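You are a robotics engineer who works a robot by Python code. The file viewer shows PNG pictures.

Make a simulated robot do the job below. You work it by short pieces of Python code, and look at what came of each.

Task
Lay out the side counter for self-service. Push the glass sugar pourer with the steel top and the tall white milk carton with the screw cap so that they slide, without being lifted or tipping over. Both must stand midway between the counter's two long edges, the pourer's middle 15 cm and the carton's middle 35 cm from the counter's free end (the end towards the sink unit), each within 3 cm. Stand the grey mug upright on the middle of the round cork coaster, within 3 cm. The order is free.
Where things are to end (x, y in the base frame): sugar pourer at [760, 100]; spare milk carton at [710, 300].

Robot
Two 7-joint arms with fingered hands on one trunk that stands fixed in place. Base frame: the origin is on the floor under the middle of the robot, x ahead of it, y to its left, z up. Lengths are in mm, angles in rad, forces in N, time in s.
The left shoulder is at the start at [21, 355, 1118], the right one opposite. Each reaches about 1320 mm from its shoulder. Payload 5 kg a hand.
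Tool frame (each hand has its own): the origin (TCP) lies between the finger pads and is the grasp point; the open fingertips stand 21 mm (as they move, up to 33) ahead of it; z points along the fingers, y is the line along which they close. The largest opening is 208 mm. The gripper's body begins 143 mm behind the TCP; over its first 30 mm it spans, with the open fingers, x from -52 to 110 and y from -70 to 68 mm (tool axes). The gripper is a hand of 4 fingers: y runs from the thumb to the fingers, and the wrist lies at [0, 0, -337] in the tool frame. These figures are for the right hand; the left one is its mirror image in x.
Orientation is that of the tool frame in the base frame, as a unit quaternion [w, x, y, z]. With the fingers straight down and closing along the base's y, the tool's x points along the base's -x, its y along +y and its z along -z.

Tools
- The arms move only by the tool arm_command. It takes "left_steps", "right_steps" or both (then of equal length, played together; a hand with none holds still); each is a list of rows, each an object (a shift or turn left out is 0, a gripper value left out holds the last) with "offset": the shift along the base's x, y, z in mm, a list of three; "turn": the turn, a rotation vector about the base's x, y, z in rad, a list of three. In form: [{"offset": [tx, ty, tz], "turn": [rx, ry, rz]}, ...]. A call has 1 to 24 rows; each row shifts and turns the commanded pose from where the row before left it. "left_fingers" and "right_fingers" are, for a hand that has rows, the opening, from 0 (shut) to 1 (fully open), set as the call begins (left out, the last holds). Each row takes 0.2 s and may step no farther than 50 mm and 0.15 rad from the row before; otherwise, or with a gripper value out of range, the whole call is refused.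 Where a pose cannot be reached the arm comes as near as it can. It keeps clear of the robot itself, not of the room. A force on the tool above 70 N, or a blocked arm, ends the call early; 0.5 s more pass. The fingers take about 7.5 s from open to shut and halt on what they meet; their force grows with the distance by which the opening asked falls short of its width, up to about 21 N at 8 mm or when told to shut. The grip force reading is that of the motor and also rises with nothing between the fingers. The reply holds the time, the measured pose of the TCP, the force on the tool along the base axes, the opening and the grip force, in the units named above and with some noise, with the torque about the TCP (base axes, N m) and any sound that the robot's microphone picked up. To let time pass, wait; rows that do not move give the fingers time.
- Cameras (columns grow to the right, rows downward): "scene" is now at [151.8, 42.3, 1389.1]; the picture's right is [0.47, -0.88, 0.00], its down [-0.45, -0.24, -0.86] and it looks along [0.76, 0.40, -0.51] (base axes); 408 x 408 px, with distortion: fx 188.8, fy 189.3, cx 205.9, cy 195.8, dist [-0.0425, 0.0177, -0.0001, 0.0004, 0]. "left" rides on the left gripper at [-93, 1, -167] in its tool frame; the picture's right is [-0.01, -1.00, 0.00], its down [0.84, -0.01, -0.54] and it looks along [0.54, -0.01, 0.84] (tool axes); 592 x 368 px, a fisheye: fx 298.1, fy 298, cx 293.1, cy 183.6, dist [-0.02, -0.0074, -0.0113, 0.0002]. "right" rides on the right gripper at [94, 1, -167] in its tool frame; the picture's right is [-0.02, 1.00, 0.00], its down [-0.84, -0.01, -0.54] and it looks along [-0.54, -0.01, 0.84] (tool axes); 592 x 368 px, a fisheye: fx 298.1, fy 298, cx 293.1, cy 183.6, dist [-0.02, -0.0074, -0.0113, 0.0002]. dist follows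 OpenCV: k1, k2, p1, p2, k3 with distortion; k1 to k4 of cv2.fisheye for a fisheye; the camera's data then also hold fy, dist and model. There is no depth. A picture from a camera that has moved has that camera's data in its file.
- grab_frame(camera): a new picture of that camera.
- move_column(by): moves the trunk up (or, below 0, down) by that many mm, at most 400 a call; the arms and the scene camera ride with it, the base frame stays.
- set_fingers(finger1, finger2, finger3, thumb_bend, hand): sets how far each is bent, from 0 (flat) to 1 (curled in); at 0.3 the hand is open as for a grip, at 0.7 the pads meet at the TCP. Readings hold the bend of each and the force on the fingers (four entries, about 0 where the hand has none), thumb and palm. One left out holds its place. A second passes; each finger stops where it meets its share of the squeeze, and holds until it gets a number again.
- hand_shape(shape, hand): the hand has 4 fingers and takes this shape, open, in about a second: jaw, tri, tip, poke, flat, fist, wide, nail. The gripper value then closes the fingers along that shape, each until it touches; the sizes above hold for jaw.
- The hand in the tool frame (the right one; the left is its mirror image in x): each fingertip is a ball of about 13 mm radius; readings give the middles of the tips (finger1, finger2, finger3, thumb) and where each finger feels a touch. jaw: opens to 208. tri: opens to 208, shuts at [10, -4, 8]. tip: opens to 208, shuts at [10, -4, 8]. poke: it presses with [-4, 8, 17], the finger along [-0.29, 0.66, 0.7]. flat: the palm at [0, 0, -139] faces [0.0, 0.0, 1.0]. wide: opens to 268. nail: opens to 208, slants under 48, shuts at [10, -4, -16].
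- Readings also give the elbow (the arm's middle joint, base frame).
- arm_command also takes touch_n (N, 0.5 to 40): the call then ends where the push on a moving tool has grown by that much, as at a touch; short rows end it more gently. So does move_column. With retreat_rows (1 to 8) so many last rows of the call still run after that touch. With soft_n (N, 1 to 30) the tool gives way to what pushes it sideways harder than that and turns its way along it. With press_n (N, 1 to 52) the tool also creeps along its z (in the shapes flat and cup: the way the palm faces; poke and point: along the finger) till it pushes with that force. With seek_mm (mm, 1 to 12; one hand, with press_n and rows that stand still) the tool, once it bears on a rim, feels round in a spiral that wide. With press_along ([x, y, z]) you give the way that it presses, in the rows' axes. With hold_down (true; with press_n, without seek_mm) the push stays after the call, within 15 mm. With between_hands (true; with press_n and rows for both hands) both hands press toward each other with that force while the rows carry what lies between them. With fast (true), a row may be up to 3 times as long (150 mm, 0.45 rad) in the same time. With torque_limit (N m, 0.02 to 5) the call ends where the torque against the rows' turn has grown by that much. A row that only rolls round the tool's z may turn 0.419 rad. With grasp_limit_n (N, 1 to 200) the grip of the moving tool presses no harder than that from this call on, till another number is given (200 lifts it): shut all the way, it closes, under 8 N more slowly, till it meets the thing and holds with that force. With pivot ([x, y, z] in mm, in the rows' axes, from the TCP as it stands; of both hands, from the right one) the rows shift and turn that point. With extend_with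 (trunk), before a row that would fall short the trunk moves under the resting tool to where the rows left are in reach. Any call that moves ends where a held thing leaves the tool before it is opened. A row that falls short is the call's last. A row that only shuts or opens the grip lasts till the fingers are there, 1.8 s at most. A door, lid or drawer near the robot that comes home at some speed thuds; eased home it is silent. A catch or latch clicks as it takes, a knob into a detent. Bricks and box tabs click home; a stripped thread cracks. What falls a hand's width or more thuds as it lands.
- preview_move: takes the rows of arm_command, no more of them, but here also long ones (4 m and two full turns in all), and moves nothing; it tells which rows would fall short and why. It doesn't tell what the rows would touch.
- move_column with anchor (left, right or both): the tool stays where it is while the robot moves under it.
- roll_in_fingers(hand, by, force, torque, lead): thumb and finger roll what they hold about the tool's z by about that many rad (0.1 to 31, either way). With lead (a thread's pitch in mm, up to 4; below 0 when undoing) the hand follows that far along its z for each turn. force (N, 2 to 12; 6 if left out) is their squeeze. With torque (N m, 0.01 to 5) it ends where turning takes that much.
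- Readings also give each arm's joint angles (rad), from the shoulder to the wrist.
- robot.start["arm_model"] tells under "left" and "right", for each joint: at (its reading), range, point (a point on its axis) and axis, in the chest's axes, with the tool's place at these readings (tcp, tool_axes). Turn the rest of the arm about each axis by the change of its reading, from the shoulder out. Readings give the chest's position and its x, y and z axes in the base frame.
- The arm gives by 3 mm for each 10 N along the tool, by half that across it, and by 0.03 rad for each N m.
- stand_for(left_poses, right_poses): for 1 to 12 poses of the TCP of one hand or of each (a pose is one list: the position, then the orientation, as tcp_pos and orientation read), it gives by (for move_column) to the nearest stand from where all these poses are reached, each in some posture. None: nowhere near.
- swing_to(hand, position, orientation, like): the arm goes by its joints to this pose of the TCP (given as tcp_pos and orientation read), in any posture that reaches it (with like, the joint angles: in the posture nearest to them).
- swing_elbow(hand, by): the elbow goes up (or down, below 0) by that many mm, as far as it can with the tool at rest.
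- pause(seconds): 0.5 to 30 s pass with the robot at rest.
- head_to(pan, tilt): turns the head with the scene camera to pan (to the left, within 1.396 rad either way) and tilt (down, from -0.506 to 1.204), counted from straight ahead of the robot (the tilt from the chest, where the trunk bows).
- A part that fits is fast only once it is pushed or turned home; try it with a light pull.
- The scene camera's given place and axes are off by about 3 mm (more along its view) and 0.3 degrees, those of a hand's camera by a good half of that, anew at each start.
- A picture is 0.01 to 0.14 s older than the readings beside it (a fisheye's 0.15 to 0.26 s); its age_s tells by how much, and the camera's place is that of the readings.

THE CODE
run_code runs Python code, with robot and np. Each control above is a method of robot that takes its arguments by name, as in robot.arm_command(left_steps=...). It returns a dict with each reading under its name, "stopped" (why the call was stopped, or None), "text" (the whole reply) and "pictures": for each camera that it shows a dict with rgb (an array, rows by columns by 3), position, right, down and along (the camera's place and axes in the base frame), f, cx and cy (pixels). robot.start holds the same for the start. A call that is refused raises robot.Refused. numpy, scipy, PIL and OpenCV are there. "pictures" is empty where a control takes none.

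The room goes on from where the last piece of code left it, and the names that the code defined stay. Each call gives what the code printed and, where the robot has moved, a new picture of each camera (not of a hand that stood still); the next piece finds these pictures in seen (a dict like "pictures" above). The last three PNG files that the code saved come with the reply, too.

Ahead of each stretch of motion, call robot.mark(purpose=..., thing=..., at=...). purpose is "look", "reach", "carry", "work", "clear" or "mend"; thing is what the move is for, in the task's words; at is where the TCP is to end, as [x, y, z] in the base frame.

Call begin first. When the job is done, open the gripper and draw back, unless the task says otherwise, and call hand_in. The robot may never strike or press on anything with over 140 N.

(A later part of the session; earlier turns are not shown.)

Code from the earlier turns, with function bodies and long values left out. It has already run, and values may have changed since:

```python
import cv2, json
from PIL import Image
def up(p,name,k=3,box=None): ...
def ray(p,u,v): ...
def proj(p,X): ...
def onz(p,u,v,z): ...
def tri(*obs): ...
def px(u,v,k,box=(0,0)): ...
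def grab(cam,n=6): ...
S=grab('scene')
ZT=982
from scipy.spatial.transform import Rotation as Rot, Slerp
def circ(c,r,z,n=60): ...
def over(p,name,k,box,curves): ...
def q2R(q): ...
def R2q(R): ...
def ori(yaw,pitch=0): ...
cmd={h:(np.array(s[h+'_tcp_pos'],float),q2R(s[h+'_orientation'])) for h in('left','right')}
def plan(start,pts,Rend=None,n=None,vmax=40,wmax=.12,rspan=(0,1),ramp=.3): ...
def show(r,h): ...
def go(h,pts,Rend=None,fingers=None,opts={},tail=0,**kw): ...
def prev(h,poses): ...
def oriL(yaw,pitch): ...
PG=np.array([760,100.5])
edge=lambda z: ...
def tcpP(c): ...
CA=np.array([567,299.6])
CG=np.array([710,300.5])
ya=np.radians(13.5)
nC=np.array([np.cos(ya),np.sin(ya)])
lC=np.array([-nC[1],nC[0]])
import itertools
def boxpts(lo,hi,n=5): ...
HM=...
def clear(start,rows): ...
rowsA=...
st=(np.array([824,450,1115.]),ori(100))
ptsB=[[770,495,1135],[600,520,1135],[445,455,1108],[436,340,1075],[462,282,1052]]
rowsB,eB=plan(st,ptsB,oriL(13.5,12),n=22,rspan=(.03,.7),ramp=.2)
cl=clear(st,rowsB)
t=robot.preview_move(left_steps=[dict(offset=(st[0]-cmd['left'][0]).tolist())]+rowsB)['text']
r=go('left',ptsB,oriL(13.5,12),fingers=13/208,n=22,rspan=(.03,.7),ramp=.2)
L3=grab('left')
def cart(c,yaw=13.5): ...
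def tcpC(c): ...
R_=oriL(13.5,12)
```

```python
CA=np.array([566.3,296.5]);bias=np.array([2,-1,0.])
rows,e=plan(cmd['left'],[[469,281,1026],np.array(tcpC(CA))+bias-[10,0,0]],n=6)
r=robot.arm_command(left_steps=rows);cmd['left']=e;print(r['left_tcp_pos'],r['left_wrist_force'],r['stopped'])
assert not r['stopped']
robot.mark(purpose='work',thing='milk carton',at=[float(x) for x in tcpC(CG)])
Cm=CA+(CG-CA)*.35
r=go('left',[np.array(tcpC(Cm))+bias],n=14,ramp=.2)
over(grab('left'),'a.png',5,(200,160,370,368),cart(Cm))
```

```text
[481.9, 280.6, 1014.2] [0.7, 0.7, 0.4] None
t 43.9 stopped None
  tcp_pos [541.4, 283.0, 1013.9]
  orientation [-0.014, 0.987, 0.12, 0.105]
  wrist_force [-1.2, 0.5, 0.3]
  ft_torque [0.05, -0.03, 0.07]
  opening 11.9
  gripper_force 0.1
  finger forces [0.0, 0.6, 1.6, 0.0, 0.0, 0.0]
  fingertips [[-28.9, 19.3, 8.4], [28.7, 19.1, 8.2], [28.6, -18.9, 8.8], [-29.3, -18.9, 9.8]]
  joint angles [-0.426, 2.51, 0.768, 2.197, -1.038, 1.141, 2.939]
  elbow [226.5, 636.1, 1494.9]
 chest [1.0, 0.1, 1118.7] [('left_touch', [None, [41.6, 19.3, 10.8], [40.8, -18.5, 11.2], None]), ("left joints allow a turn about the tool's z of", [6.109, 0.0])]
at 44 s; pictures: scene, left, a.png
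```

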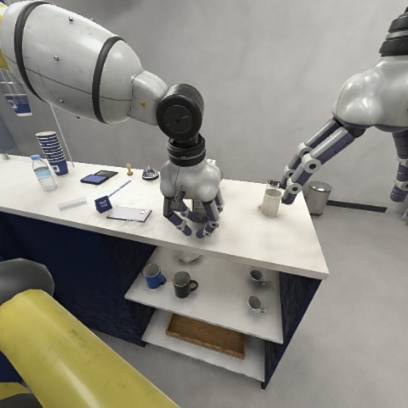

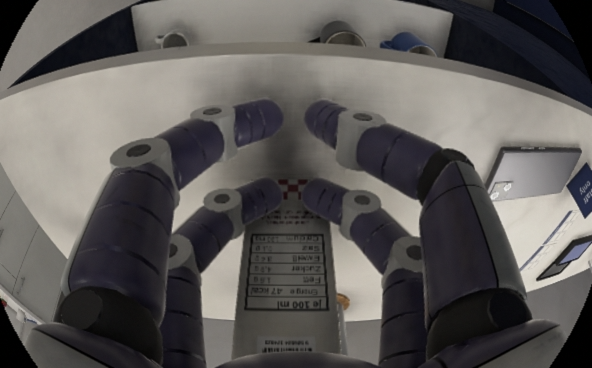

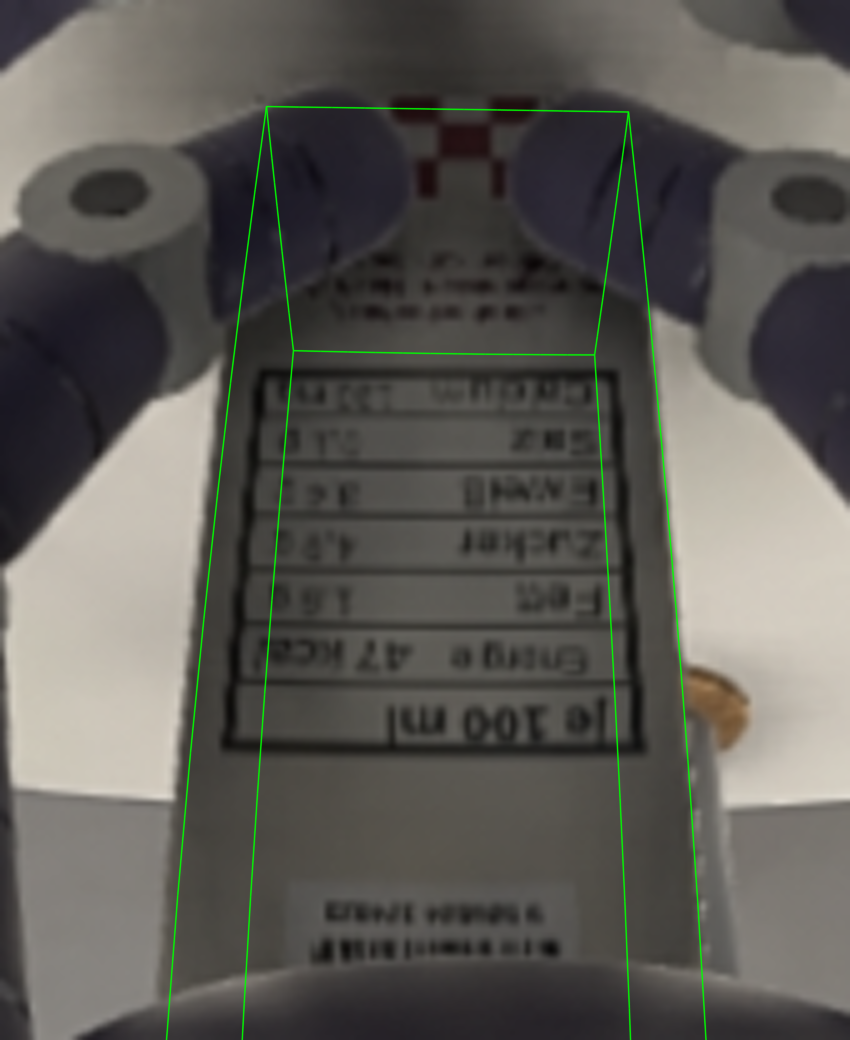

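```python
r=go('left',[np.array(tcpC(CG))+bias+[1.5,1.5,.5]],n=18,ramp=.15,opts=dict(touch_n=5))
over(grab('left'),'a.png',5,(200,160,370,368),cart(CG))
ptsC=[[600,288,1024],[535,370,1110],[500,470,1200]]
rowsC,eC=plan(cmd['left'],ptsC,oriL(0,8),n=13,rspan=(.3,1))
CA0=CA;CA=CG;print(clear(cmd['left'],rowsC))
print(robot.preview_move(left_steps=rowsC)['text'])
```

```text
t 48.4 stopped None
  tcp_pos [635.8, 285.9, 1014.6]
  orientation [-0.013, 0.987, 0.118, 0.104]
  wrist_force [-3.1, -0.1, 0.2]
  ft_torque [-0.02, 0.0, 0.06]
  opening 13.0
  gripper_force 0.1
  finger forces [0.1, 1.0, 1.3, 0.1, 0.1, 0.0]
  fingertips [[-28.9, 19.3, 8.4], [28.7, 19.1, 8.2], [28.9, -19.1, 7.6], [-29.3, -18.9, 9.8]]
  joint angles [-0.627, 2.499, 0.878, 1.988, -1.124, 1.239, 2.864]
  elbow [290.6, 639.9, 1448.2]
 chest [0.9, 0.1, 1119.0] [('left_touch', [None, [41.2, 19.5, 11.3], [41.4, -19.5, 9.9], None]), ("left joints allow a turn about the tool's z of", [5.934, -0.175])]
[0, 9, 30, 49, 60, 70, 81, 93, 104, 116, 126, 132, 135]
every row is in reach
left fingertips at the last pose, as now bent (base frame): [[471.0, 452.0, 1186.0], [528.0, 452.0, 1194.0], [528.0, 490.0, 1194.0], [471.0, 490.0, 1185.0]]
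at 48 s; pictures: scene, left, a.png
```

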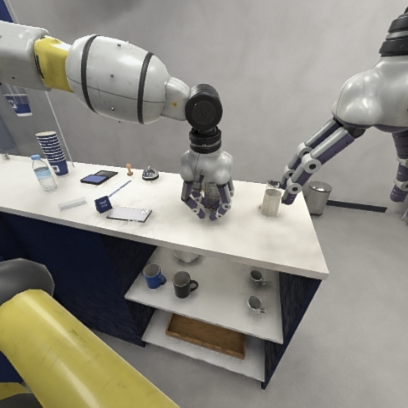

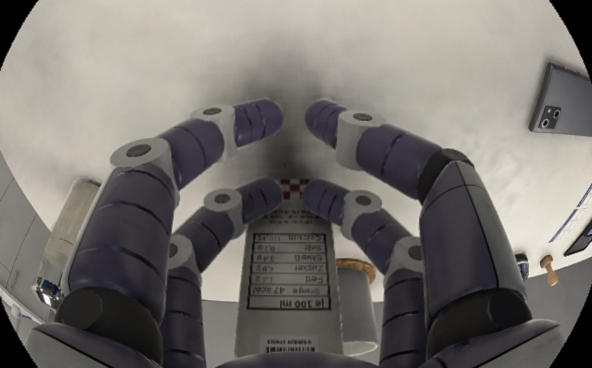

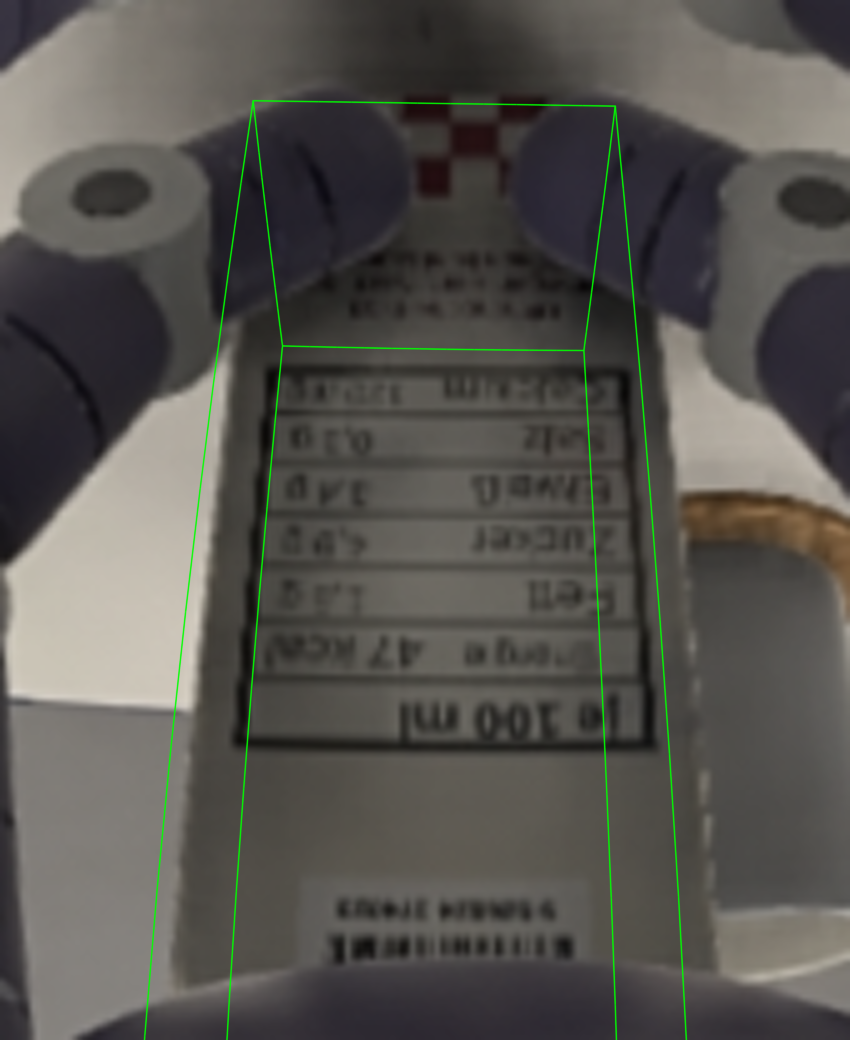

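```python
robot.mark(purpose='clear',thing='milk carton',at=[500,470,1200])
r=go('left',[[598,284,1022],[535,370,1110],[500,470,1200]],oriL(0,8),fingers=1.0,n=13,rspan=(.3,1))
Sf=grab('scene');Lf=grab('left');Rf=grab('right')
CO=np.array([832,401.])
cv=cart(CG)+[circ(PG,32,ZT),circ(PG,27,ZT+122),circ(CO,48,ZT+5),circ(CO,38.5,1083)]
over(Sf,'a.png',8,(160,125,310,235),cv);over(Lf,'b.png',2.5,(0,0,592,368),cv)
Image.fromarray(cv2.resize(np.vstack([S['rgb'][120:290,:340],Sf['rgb'][120:290,:340]]),None,fx=3.5,fy=3.5,interpolation=cv2.INTER_CUBIC)).save('c.png')
```

```text
t 51.7 stopped None
  tcp_pos [499.2, 471.5, 1198.5]
  orientation [-0.001, 0.997, 0.0, 0.071]
  wrist_force [0.4, 1.1, 0.1]
  ft_torque [-0.02, 0.04, -0.04]
  opening 207.5
  gripper_force 0.0
  finger forces [0.0, 0.0, 0.0, 0.1, 0.1, 0.0]
  fingertips [[-28.0, 115.4, 9.3], [29.0, 117.2, 8.9], [29.9, -116.9, 9.3], [-28.9, -116.9, 8.3]]
  joint angles [-0.286, 2.107, 0.925, 1.962, -0.956, 1.738, 2.365]
  elbow [126.0, 781.3, 1386.0]
 chest [1.2, 0.1, 1118.7] [("left joints allow a turn about the tool's z of", [5.411, -1.047])]
at 52 s; pictures: scene, left, a.png, b.png, c.png
```

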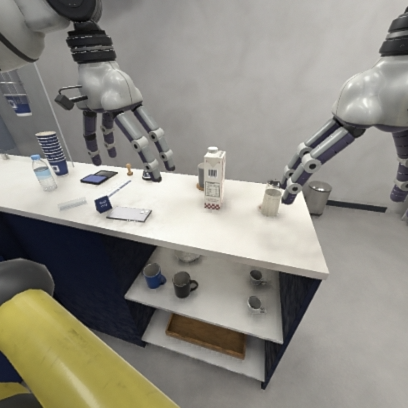

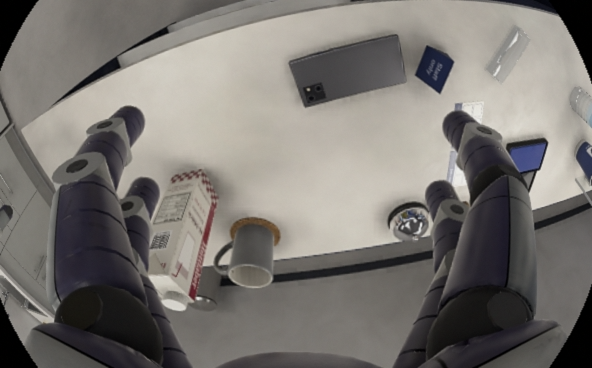

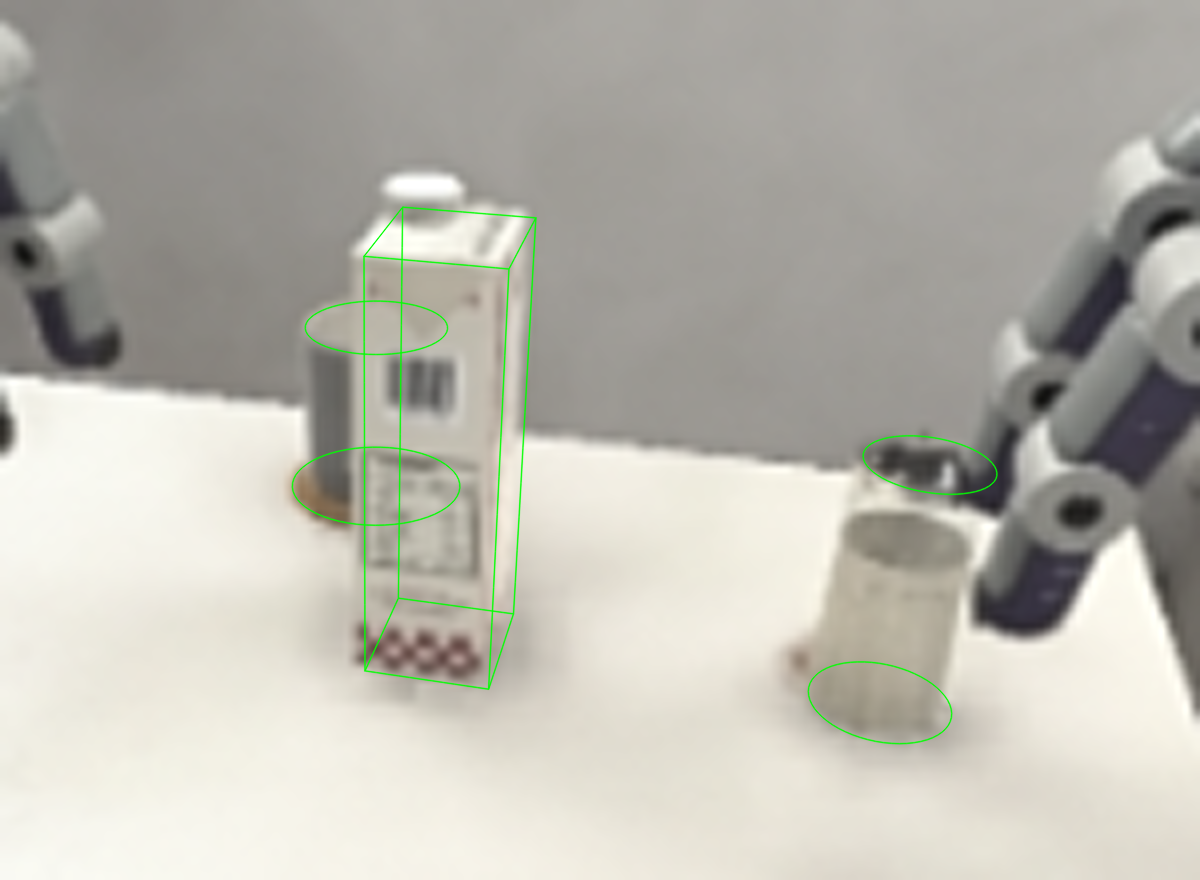

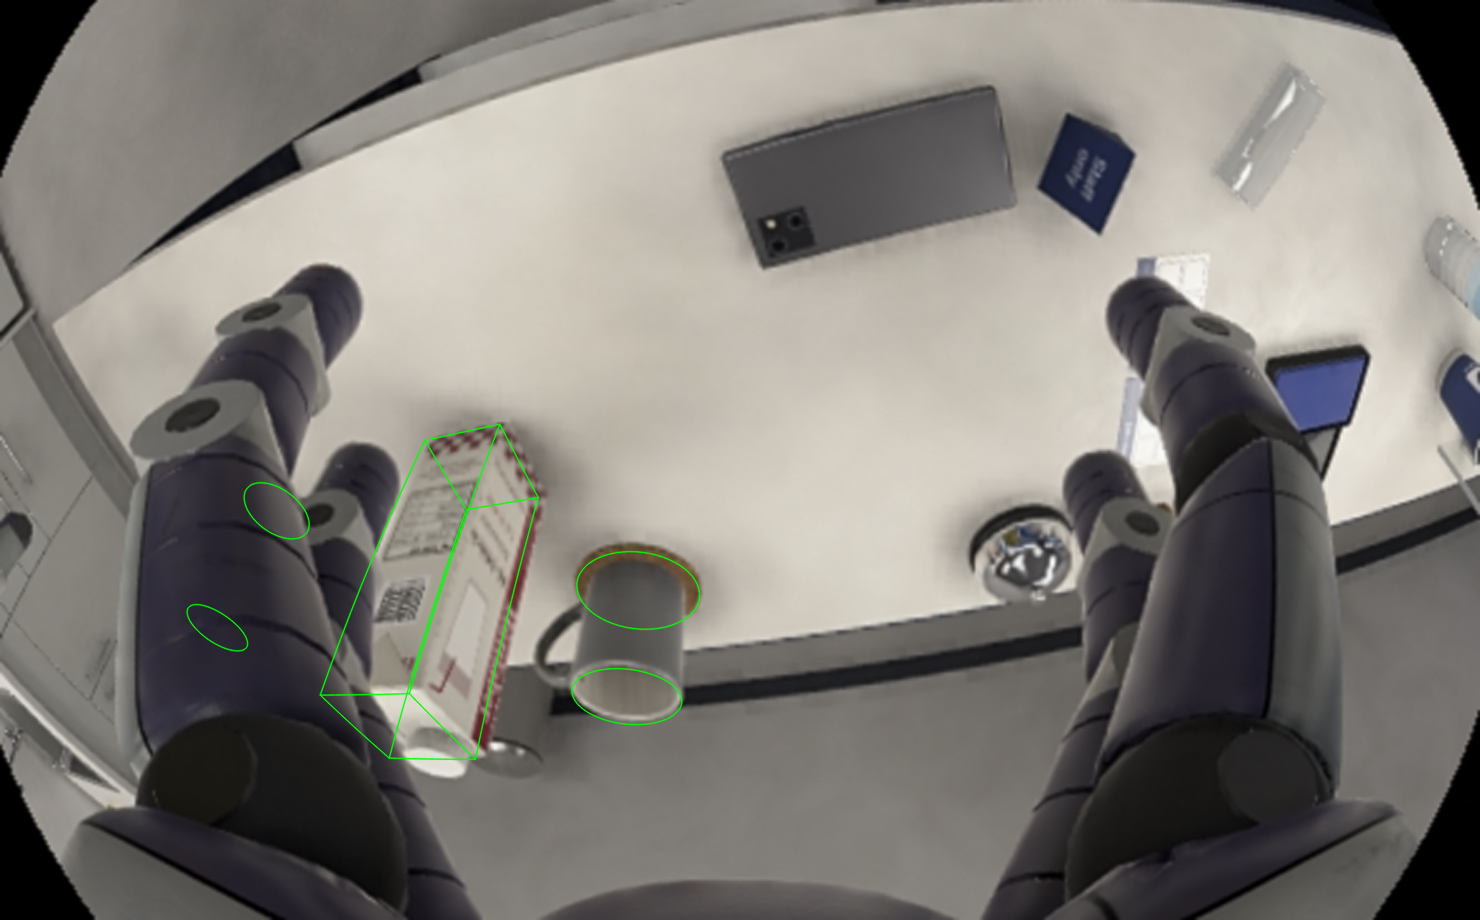

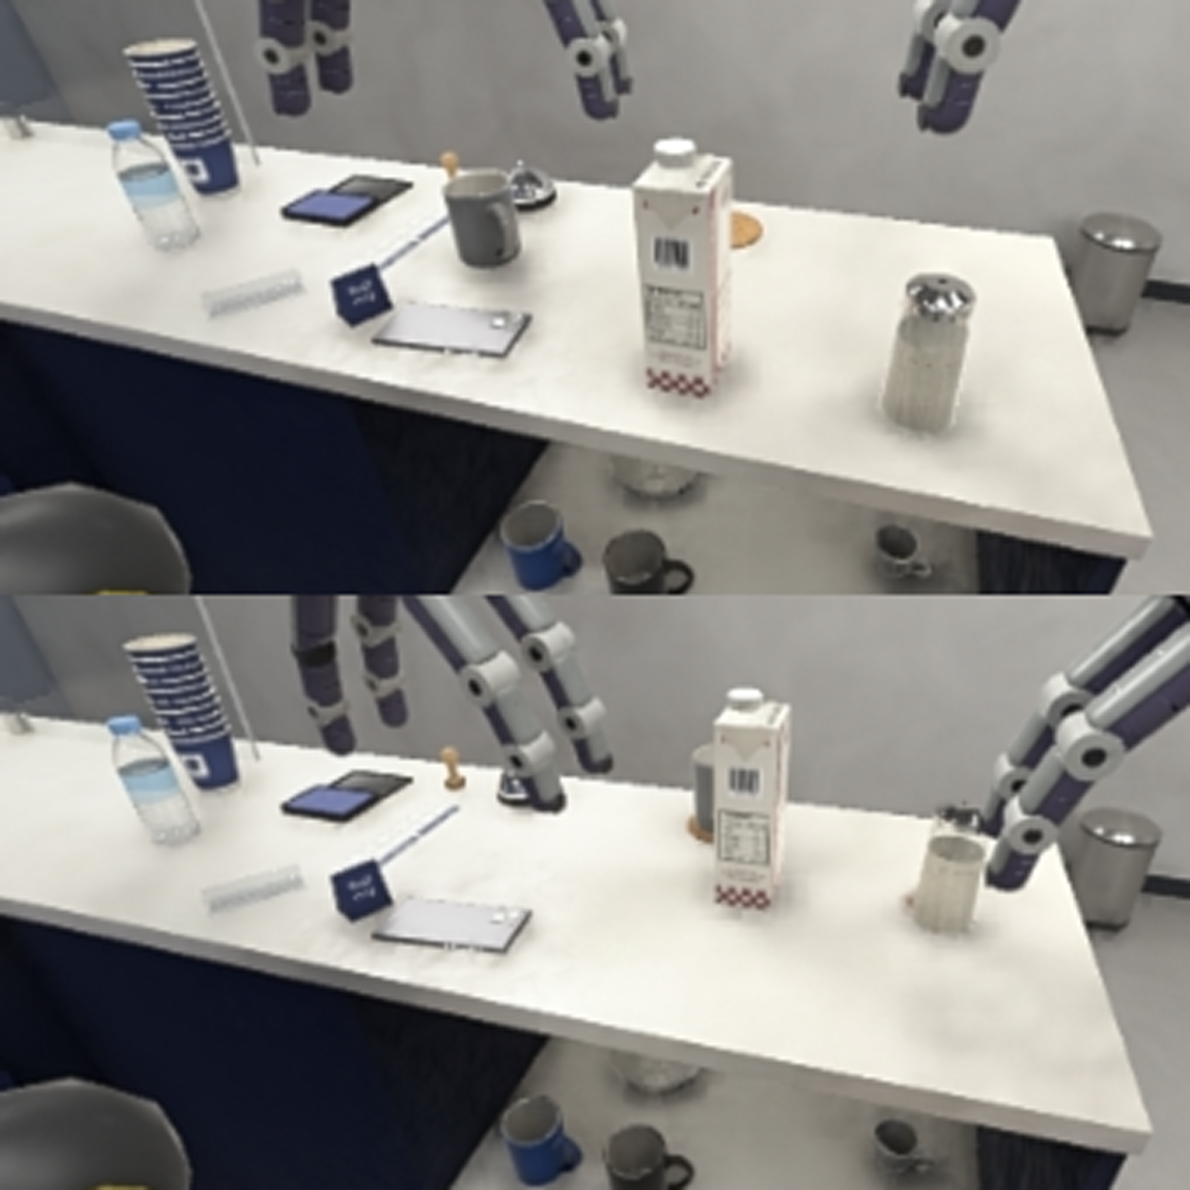

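Request:
hand_in()

```text
Handed in.
```

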